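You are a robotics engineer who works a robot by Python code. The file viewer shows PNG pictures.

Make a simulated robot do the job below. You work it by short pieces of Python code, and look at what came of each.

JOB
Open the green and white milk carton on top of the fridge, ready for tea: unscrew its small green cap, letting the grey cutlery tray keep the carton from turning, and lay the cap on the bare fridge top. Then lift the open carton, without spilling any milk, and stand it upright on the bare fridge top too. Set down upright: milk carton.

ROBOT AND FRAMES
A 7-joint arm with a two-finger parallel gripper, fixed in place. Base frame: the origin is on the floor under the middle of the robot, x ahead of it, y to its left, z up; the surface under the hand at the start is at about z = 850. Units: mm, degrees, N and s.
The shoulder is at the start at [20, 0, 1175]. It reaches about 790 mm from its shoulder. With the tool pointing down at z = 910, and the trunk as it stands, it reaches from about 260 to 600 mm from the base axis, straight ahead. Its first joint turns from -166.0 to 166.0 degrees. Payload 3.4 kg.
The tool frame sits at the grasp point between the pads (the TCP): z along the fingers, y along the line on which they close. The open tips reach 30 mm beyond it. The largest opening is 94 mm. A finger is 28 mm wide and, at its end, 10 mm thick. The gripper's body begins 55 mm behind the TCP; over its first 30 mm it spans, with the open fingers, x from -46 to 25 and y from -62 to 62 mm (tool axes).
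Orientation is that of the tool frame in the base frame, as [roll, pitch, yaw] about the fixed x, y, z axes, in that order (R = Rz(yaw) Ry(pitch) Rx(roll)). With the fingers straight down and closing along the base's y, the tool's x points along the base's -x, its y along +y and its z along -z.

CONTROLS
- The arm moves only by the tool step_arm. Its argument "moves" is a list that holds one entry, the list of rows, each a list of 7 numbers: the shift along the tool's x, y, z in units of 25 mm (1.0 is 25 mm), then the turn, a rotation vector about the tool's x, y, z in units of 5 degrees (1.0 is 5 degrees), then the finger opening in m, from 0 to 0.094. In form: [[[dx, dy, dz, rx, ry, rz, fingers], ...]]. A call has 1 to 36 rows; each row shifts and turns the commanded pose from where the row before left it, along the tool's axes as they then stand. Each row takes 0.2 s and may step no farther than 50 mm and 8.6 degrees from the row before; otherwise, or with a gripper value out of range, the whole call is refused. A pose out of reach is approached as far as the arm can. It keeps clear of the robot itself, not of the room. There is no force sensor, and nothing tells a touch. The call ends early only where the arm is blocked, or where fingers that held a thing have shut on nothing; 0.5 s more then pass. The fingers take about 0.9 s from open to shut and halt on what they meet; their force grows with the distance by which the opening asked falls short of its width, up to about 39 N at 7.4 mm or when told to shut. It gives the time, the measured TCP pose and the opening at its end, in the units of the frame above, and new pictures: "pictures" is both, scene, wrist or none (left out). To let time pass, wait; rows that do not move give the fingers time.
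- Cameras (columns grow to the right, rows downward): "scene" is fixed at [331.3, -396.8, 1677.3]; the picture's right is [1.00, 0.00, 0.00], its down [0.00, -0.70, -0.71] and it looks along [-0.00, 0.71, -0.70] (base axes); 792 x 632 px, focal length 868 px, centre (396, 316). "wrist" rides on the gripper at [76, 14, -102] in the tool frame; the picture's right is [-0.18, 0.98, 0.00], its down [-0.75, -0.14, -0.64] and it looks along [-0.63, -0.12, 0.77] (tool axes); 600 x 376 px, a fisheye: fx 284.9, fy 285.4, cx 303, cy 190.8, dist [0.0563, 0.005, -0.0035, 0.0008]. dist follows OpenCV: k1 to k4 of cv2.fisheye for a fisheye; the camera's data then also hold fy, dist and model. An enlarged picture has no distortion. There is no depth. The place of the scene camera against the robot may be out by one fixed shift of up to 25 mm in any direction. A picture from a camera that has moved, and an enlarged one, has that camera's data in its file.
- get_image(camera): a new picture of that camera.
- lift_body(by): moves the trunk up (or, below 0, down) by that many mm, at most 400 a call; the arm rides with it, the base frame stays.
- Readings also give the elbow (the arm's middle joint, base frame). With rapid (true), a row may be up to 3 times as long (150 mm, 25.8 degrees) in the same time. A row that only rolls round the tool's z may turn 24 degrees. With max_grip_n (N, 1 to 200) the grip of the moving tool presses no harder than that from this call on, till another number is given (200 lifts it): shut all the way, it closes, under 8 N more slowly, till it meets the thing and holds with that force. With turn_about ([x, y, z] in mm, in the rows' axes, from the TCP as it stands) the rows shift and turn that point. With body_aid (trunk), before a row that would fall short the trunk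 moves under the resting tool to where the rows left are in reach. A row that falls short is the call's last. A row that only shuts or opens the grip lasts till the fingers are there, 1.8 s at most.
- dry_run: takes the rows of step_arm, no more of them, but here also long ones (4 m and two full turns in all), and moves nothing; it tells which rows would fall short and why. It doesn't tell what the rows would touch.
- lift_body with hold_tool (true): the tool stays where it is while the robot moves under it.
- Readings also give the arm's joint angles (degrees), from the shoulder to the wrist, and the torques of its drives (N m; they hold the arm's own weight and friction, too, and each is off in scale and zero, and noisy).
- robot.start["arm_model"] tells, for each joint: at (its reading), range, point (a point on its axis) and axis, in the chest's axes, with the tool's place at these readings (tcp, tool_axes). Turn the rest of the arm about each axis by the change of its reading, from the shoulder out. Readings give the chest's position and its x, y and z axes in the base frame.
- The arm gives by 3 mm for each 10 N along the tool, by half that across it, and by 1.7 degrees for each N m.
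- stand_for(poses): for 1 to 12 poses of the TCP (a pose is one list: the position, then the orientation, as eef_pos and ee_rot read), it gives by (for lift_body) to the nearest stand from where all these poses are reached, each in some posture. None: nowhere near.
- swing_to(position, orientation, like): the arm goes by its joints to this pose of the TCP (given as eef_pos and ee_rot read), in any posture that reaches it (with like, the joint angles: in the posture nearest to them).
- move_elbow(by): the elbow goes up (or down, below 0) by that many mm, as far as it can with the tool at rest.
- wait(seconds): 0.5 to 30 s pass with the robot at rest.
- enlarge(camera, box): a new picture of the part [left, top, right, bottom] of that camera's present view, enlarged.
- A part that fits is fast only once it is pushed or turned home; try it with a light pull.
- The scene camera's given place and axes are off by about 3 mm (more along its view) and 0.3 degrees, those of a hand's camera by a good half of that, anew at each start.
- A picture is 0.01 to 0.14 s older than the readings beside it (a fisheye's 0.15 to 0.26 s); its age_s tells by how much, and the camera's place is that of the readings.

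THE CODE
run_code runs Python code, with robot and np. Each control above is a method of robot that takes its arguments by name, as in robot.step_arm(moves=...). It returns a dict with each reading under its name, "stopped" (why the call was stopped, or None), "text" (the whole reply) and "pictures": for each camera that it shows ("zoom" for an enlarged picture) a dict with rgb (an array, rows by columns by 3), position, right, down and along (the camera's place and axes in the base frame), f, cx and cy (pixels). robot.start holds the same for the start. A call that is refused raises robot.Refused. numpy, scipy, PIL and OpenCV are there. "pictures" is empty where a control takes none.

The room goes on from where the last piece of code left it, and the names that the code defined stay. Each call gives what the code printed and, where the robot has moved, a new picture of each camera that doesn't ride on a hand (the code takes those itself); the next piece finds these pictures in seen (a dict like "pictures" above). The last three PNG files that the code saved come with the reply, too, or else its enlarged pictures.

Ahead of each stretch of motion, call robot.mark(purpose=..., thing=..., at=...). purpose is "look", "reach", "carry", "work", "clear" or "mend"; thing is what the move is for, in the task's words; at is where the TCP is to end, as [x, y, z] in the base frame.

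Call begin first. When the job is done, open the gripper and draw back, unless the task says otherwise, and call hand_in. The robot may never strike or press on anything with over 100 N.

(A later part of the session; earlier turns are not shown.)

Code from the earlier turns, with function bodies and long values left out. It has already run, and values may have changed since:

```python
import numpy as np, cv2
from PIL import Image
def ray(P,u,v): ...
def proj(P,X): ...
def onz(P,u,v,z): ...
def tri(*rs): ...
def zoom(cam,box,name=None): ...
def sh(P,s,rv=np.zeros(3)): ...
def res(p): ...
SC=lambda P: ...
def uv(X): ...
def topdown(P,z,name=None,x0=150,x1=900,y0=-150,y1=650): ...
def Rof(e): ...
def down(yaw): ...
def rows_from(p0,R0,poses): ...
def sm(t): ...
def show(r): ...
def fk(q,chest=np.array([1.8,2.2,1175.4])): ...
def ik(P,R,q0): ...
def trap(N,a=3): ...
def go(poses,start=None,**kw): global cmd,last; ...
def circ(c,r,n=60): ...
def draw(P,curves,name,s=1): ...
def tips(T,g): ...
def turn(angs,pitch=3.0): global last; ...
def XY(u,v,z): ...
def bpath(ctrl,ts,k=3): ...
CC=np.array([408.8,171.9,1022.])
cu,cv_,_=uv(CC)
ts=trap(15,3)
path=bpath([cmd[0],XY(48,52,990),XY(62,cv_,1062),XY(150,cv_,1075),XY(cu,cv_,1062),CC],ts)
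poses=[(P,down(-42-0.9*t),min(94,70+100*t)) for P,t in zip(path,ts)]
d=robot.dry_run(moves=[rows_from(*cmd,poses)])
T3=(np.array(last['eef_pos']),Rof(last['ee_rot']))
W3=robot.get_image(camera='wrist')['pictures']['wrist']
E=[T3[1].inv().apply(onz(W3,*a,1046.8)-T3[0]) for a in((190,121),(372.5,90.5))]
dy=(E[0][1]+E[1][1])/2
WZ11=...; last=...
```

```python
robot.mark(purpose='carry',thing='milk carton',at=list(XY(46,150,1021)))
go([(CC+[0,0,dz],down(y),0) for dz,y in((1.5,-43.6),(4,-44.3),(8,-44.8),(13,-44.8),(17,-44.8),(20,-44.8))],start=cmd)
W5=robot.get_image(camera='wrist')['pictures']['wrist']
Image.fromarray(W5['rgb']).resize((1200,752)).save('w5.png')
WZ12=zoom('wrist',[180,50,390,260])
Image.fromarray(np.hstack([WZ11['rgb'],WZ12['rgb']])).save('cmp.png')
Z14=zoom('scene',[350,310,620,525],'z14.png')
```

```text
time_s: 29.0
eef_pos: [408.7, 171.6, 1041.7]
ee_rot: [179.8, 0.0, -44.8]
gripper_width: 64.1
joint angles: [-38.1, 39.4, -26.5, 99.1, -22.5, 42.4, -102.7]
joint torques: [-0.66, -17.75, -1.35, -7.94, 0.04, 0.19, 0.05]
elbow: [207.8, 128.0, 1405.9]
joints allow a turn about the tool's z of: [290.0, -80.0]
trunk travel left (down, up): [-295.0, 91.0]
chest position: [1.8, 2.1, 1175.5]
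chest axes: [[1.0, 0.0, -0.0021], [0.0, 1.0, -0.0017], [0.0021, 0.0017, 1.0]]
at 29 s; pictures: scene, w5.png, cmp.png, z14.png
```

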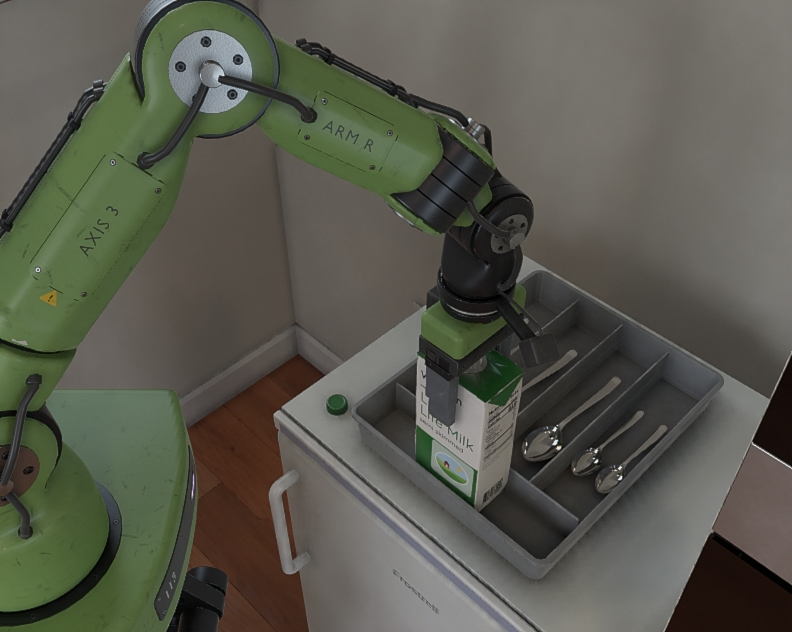

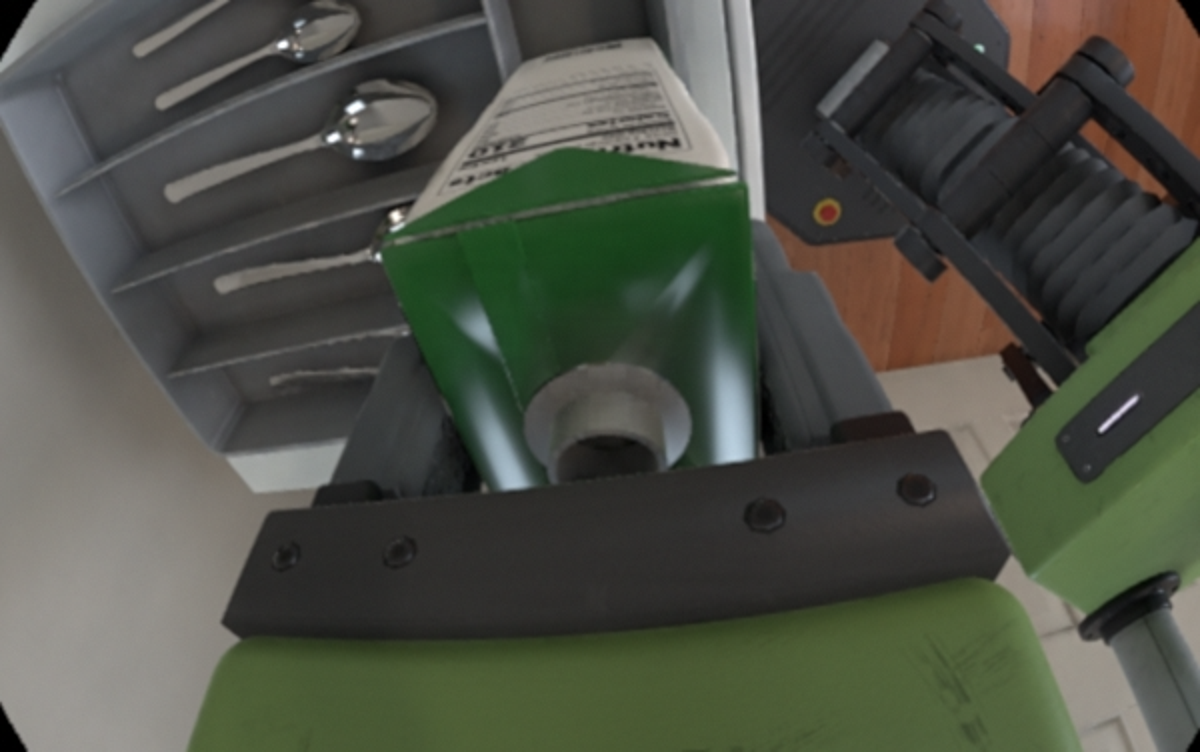

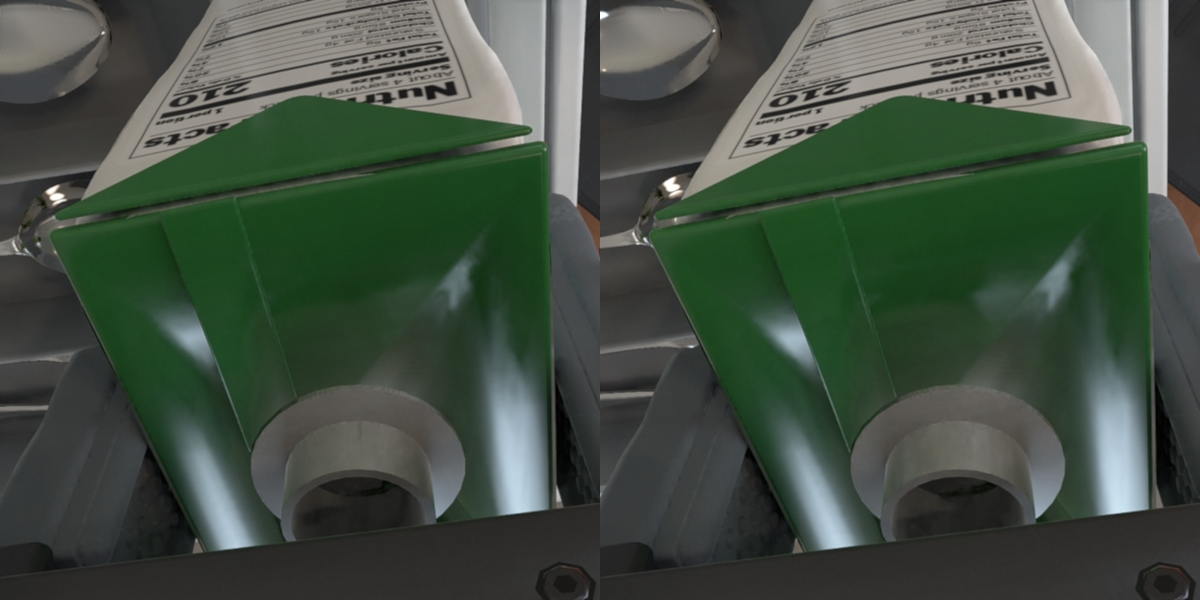

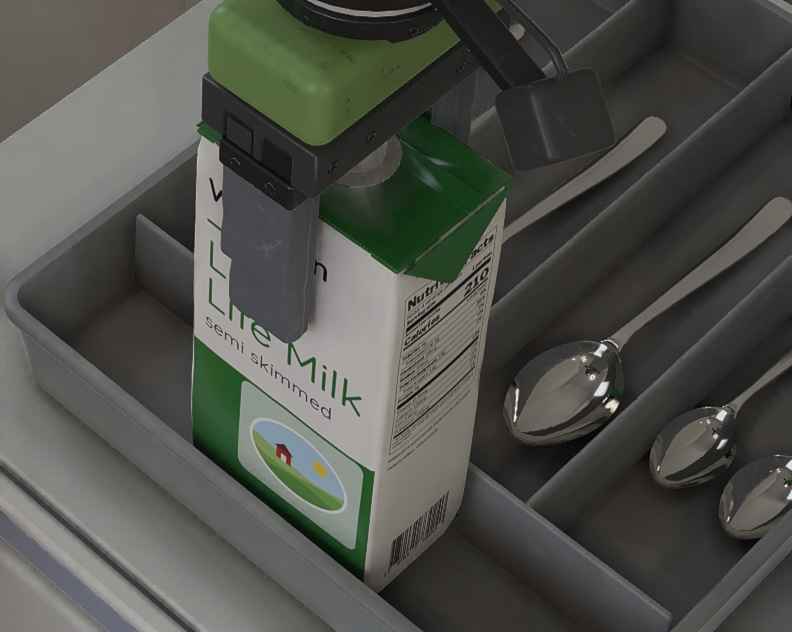

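```python
ts=trap(30,6)
a0=cmd[0];PT=XY(47,150,1072)
ctrl=[np.r_[a0,-44.8],np.r_[a0+[0,0,30],-44.8],np.r_[a0+[0,0,56],-44.8],np.r_[XY(205,80,1102),-55],np.r_[XY(142,108,1102),-90],np.r_[XY(75,138,1102),-130],np.r_[XY(47,150,1100),-135],np.r_[PT,-135]]
path=bpath(ctrl,ts)
poses=[(P[:3],down(P[3]),0) for P in path]
print(np.array([np.r_[uv(P[:3]),P[3]] for P in path]))
rows=np.array(rows_from(*cmd,poses));print(np.abs(rows).max(0))
d=robot.dry_run(moves=[rows.tolist()+[[0,0,55/25,0,0,0,0]]]);print(d['text'])
if 'every row' in d['text']:
    robot.mark(purpose='carry',thing='milk carton',at=list(XY(47,150,1020)))
    go(poses,start=cmd)
    W6=robot.get_image(camera='wrist')['pictures']['wrist']
    foot=np.array([XY(47+a,150+b,851) for a in(-32,32) for b in np.linspace(-46,46,20)]+[XY(47+a,150+b,851) for b in(-46,46) for a in np.linspace(-32,32,15)])
    draw(W6,[foot],'w6.png',2)
    Z15=zoom('scene',[240,170,560,430]);draw(SC(Z15),[foot],'z15.png')
```

```text
[[ 236.81   66.96 1043.82  -44.8 ]
 [ 236.81   66.96 1047.47  -44.8 ]
 [ 236.8    66.97 1052.95  -44.8 ]
 [ 236.74   66.99 1060.25  -44.82]
 [ 236.52   67.08 1069.37  -44.89]
 [ 235.63   67.44 1080.27  -45.18]
 [ 232.52   68.72 1090.61  -46.18]
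 [ 224.8    71.89 1097.42  -48.73]
 [ 215.03   75.98 1100.08  -52.41]
 [ 205.     80.25 1101.07  -56.71]
 [ 194.96   84.59 1101.51  -61.49]
 [ 184.93   88.98 1101.76  -66.61]
 [ 174.91   93.4  1101.9   -71.95]
 [ 164.9    97.84 1101.97  -77.45]
 [ 154.9   102.28 1101.99  -83.07]
 [ 144.9   106.74 1102.    -88.78]
 [ 134.9   111.2  1102.    -94.55]
 [ 124.9   115.67 1101.99 -100.34]
 [ 114.9   120.13 1101.97 -106.07]
 [ 104.9   124.59 1101.91 -111.66]
 [  94.9   129.04 1101.81 -117.  ]
 [  84.89  133.47 1101.64 -121.98]
 [  74.87  137.89 1101.36 -126.39]
 [  64.89  142.25 1100.34 -130.09]
 [  55.55  146.31 1096.56 -132.96]
 [  50.08  148.67 1089.77 -134.35]
 [  47.91  149.6  1082.88 -134.82]
 [  47.2   149.91 1077.47 -134.96]
 [  47.02  149.99 1073.82 -135.  ]
 [  47.    150.   1072.   -135.  ]]
[0.44 0.37 0.44 0.   0.   1.16 0.  ]
every row is in reach
time_s: 35.2
eef_pos: [333.0, 366.0, 1072.6]
ee_rot: [180.0, 0.0, -135.0]
gripper_width: 64.1
joint angles: [-47.8, 42.8, 3.6, 79.8, 4.4, 57.4, 1.7]
joint torques: [0.19, -19.88, 0.93, -8.98, -0.09, 0.1, -0.07]
elbow: [181.8, 179.1, 1389.0]
joints allow a turn about the tool's z of: [210.0, -220.0]
trunk travel left (down, up): [-295.0, 91.0]
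chest position: [2.6, 4.1, 1173.7]
chest axes: [[1.0, 0.0, -0.0018], [0.0, 1.0, -0.0026], [0.0018, 0.0026, 1.0]]
at 35 s; pictures: scene, w6.png, z15.png
```

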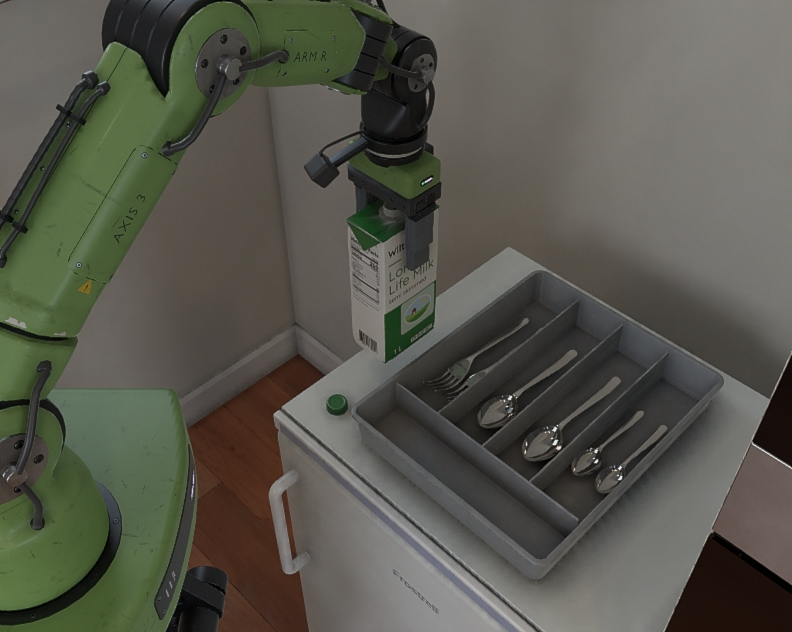

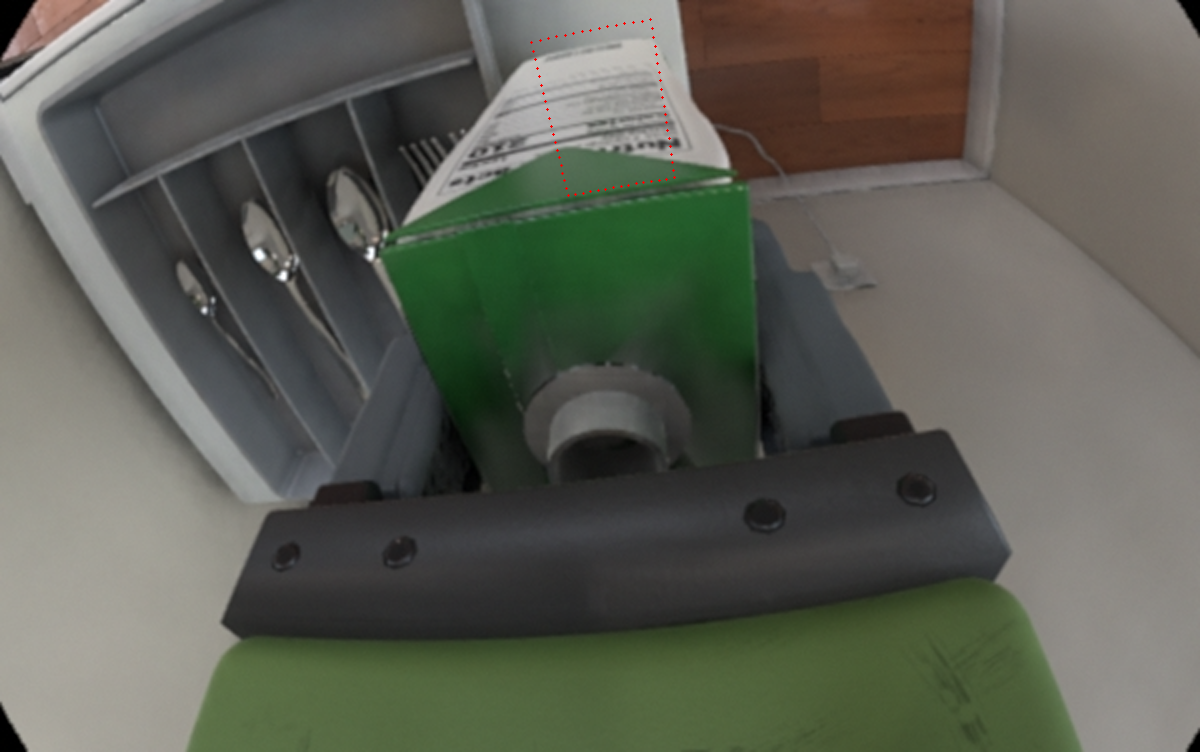

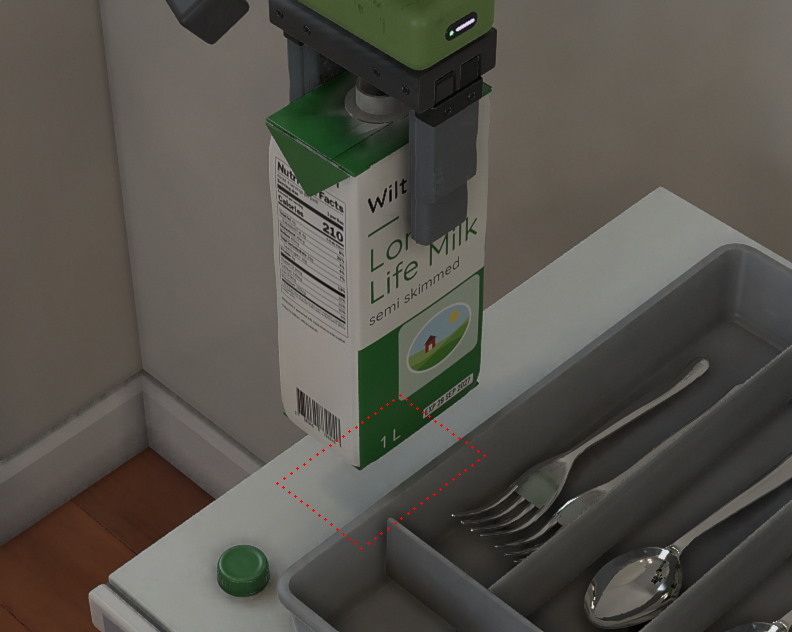

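```python
robot.mark(purpose='carry',thing='milk carton',at=list(XY(47,150,1019)))
go([(XY(47,150,z),down(-135),0) for z in(1069,1063,1055,1047,1039,1032,1027,1023.5,1021.3,1019.7,1018.3)],start=cmd)
WZ13=zoom('wrist',[180,50,390,260])
Image.fromarray(np.hstack([WZ12['rgb'],WZ13['rgb']])).save('cmp.png')
Z16=zoom('scene',[300,320,450,440],'z16.png')
W7=robot.get_image(camera='wrist')['pictures']['wrist'];draw(W7,[foot],'w7.png',2)
```

```text
time_s: 37.8
eef_pos: [333.5, 366.3, 1019.2]
ee_rot: [180.0, -0.1, -135.0]
gripper_width: 64.1
joint angles: [-47.7, 47.8, 3.8, 82.7, 4.2, 49.5, 2.0]
joint torques: [-0.42, -19.97, 1.07, -8.33, 0.02, 0.17, 0.0]
elbow: [194.0, 194.7, 1367.2]
joints allow a turn about the tool's z of: [210.0, -220.0]
trunk travel left (down, up): [-295.0, 91.0]
chest position: [2.7, 4.1, 1173.7]
chest axes: [[1.0, 0.0, -0.0018], [0.0, 1.0, -0.0026], [0.0018, 0.0026, 1.0]]
at 38 s; pictures: scene, cmp.png, z16.png, w7.png
```

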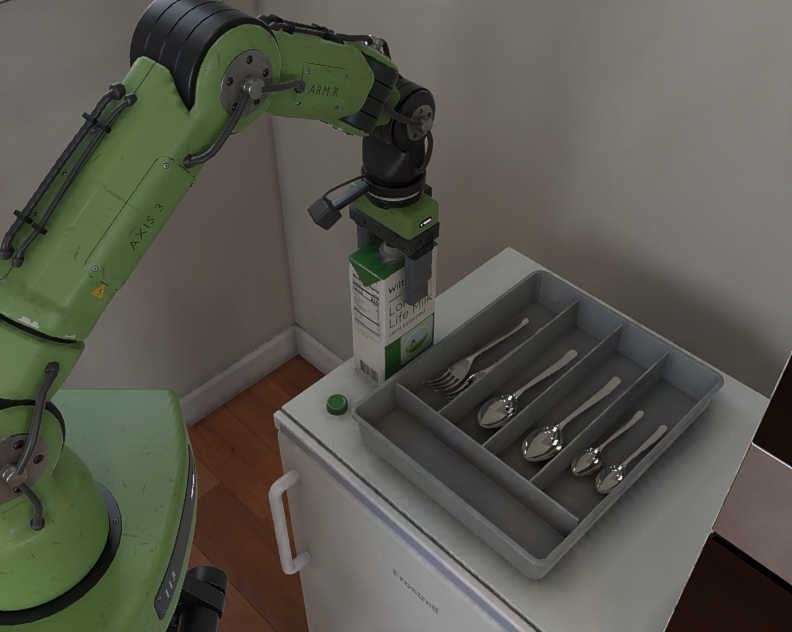

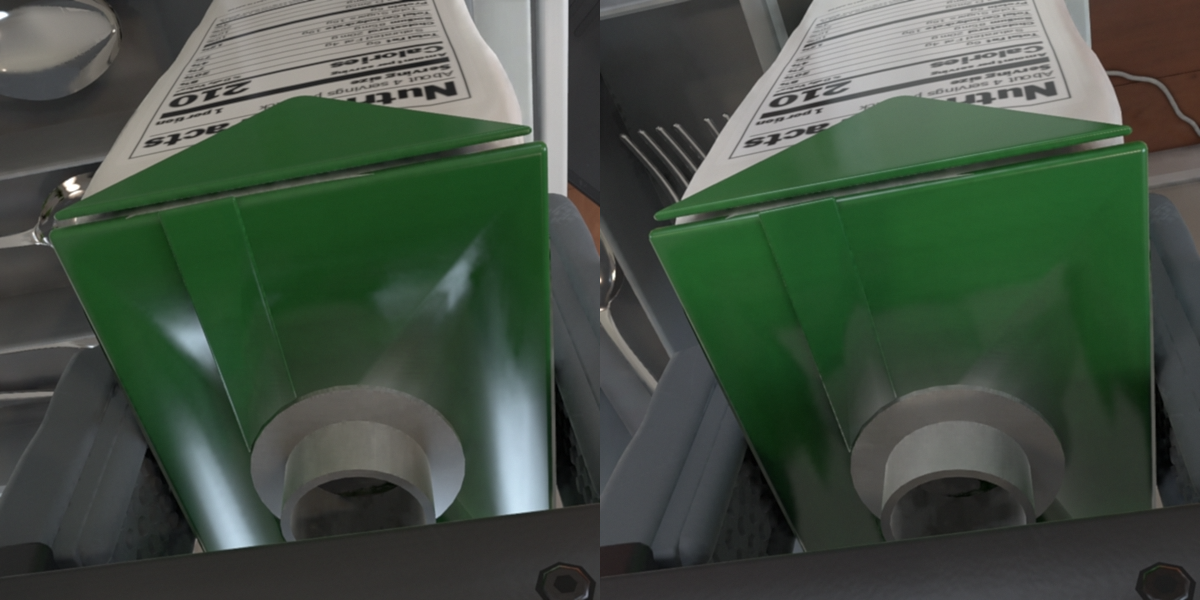

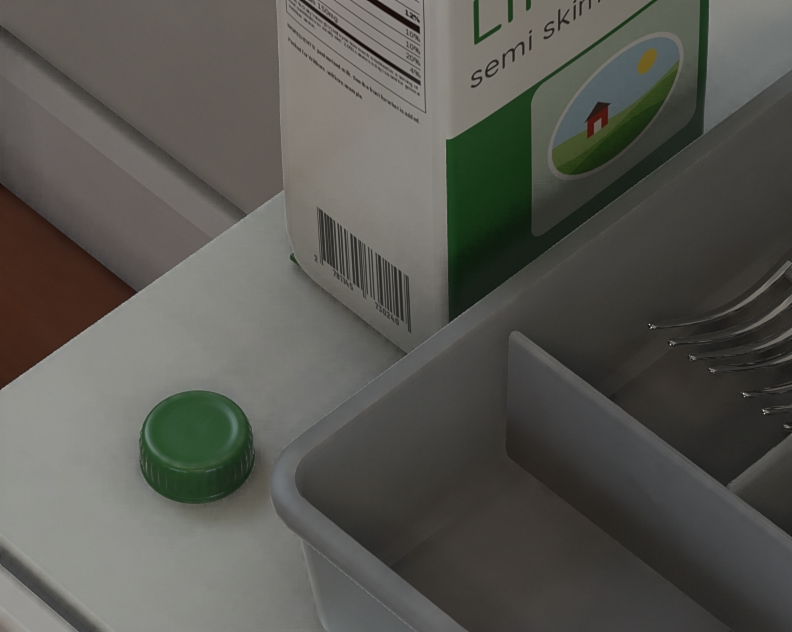

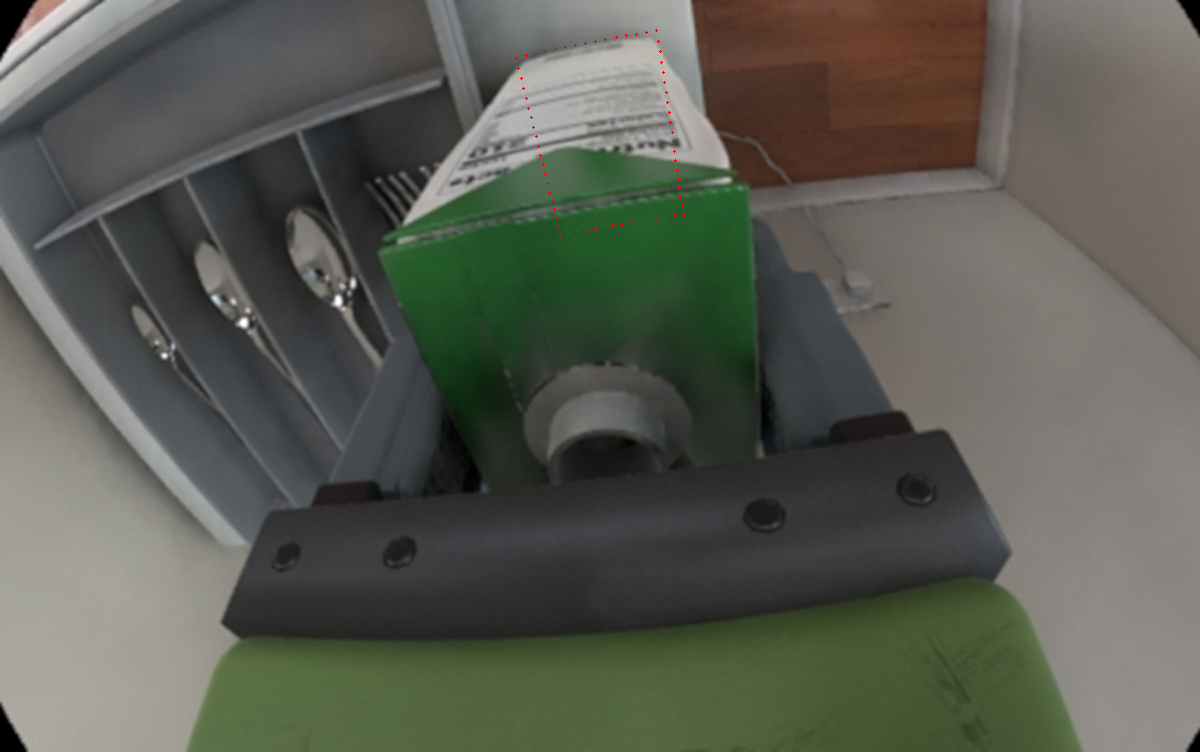

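```python
robot.mark(purpose='carry',thing='milk carton',at=list(XY(47,150,1017)))
go([(XY(47,150,z),down(-135),0) for z in(1017.2,1016.1)],start=cmd)
Z17=zoom('scene',[300,320,450,440],'z17.png')
g=lambda Z:cv2.cvtColor(Z['rgb'],cv2.COLOR_RGB2GRAY)[10:230,310:640].astype(np.float32)
print(cv2.phaseCorrelate(g(Z16),g(Z17)), proj(Z17,[XY(47,150,900),XY(47,150,897.8)]))
```

```text
time_s: 38.5
eef_pos: [333.8, 365.2, 1018.6]
ee_rot: [180.0, 0.1, -135.0]
gripper_width: 64.1
joint angles: [-47.7, 47.7, 3.8, 83.1, 4.3, 49.0, 2.0]
joint torques: [0.53, -19.07, 1.14, -7.46, 0.02, 0.41, -0.01]
elbow: [194.0, 194.7, 1367.2]
joints allow a turn about the tool's z of: [210.0, -220.0]
trunk travel left (down, up): [-295.0, 91.0]
chest position: [2.4, 4.0, 1173.7]
chest axes: [[1.0, 0.0, -0.0016], [0.0, 1.0, -0.0025], [0.0016, 0.0025, 1.0]]
((-0.6942261850137186, 3.110402069673782), 0.6978370014708719) [[517.24  67.83]
 [517.23  74.29]]
at 39 s; pictures: scene, z17.png
```

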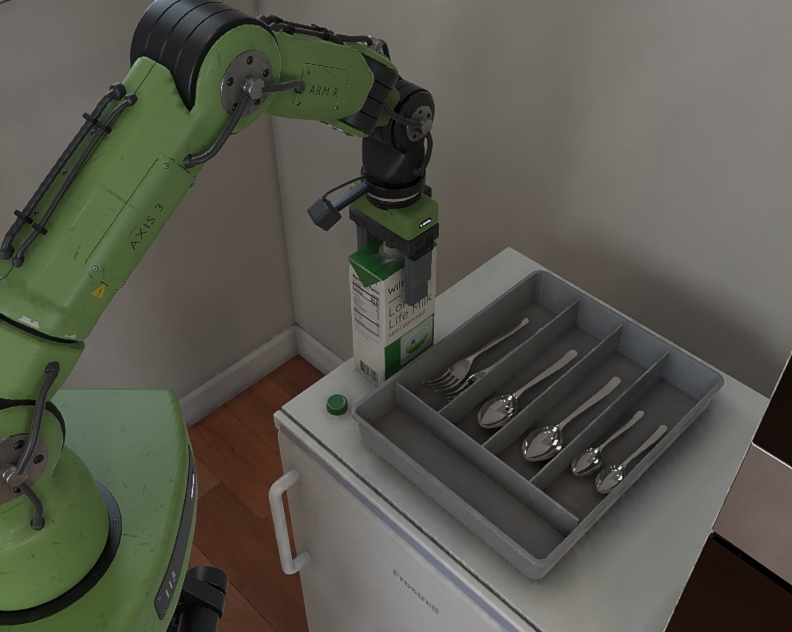

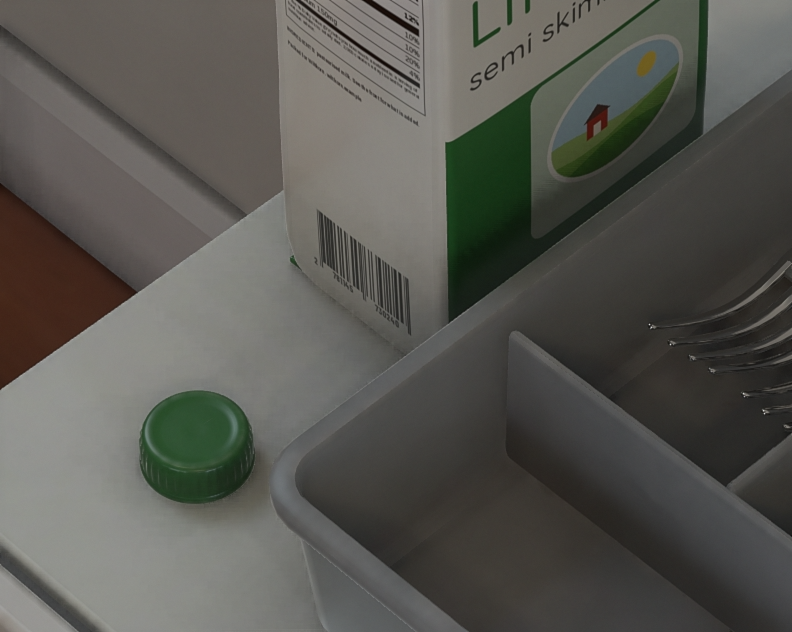

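```python
END=XY(47,115,1165)
robot.mark(purpose='clear',thing='milk carton',at=list(END))
a0=cmd[0]
path=bpath([a0,a0+[0,0,60],a0+[0,0,125],END],trap(9,3))
go([(a0,down(-135),94)]+[(P,down(-135),94) for P in path],start=cmd)
Z18=zoom('scene',[260,220,792,632],'z18.png')
Z19=zoom('scene',[260,225,510,425],'z19.png')
W8=robot.get_image(camera='wrist')['pictures']['wrist'];WZ14=zoom('wrist',[190,0,410,190],'wz14.png')
```

```text
time_s: 41.3
eef_pos: [310.5, 337.7, 1166.1]
ee_rot: [179.9, 0.1, -135.0]
gripper_width: 94.0
joint angles: [-47.7, 30.1, 3.9, 82.0, 5.0, 67.8, 1.4]
joint torques: [-0.09, -13.23, 0.33, -7.66, 0.01, 0.18, 0.01]
elbow: [149.2, 146.0, 1435.8]
joints allow a turn about the tool's z of: [220.0, -230.0]
trunk travel left (down, up): [-295.0, 91.0]
chest position: [1.4, 2.4, 1174.7]
chest axes: [[1.0, 0.0, -0.001], [0.0, 1.0, -0.0017], [0.001, 0.0017, 1.0]]
at 41 s; pictures: scene, z18.png, z19.png, wz14.png
```

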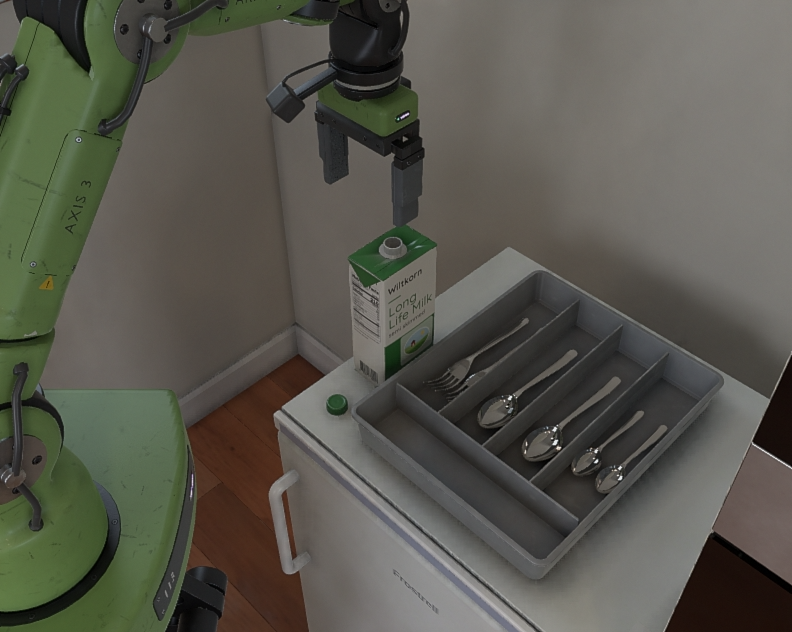

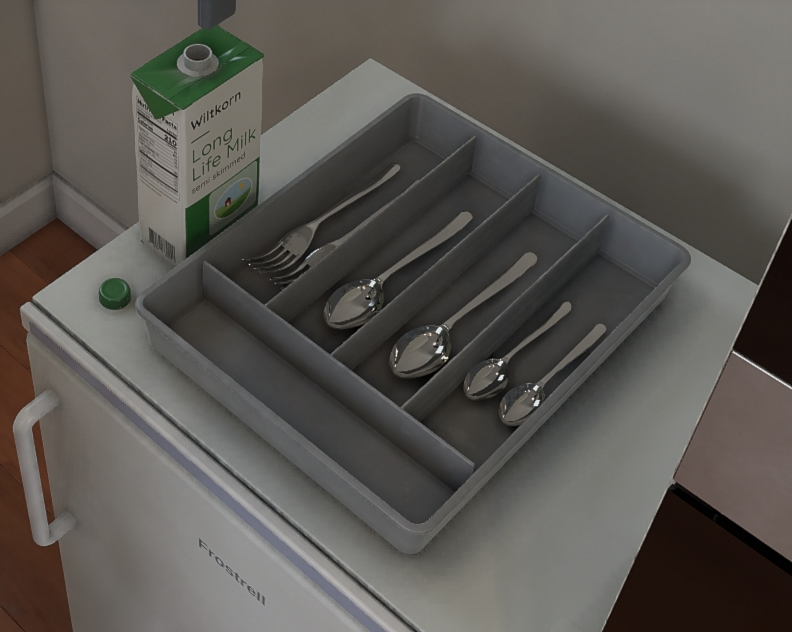

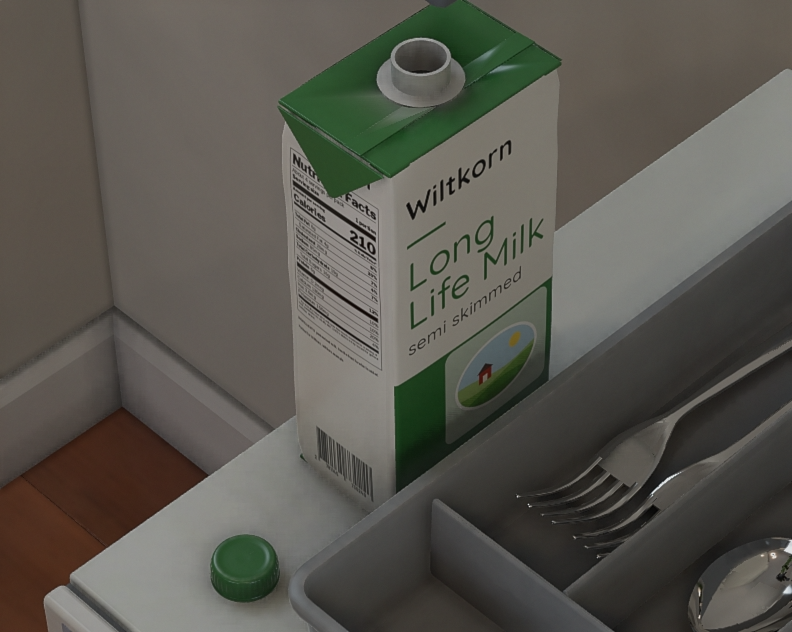

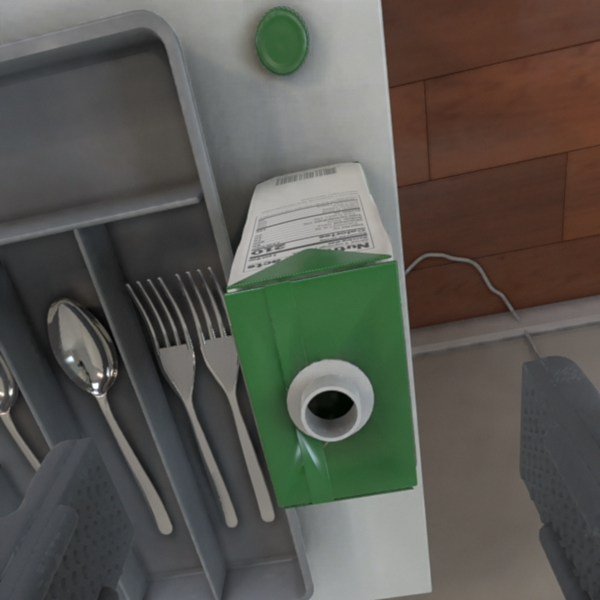

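Request:
hand_in()

```text
Handed in.
```

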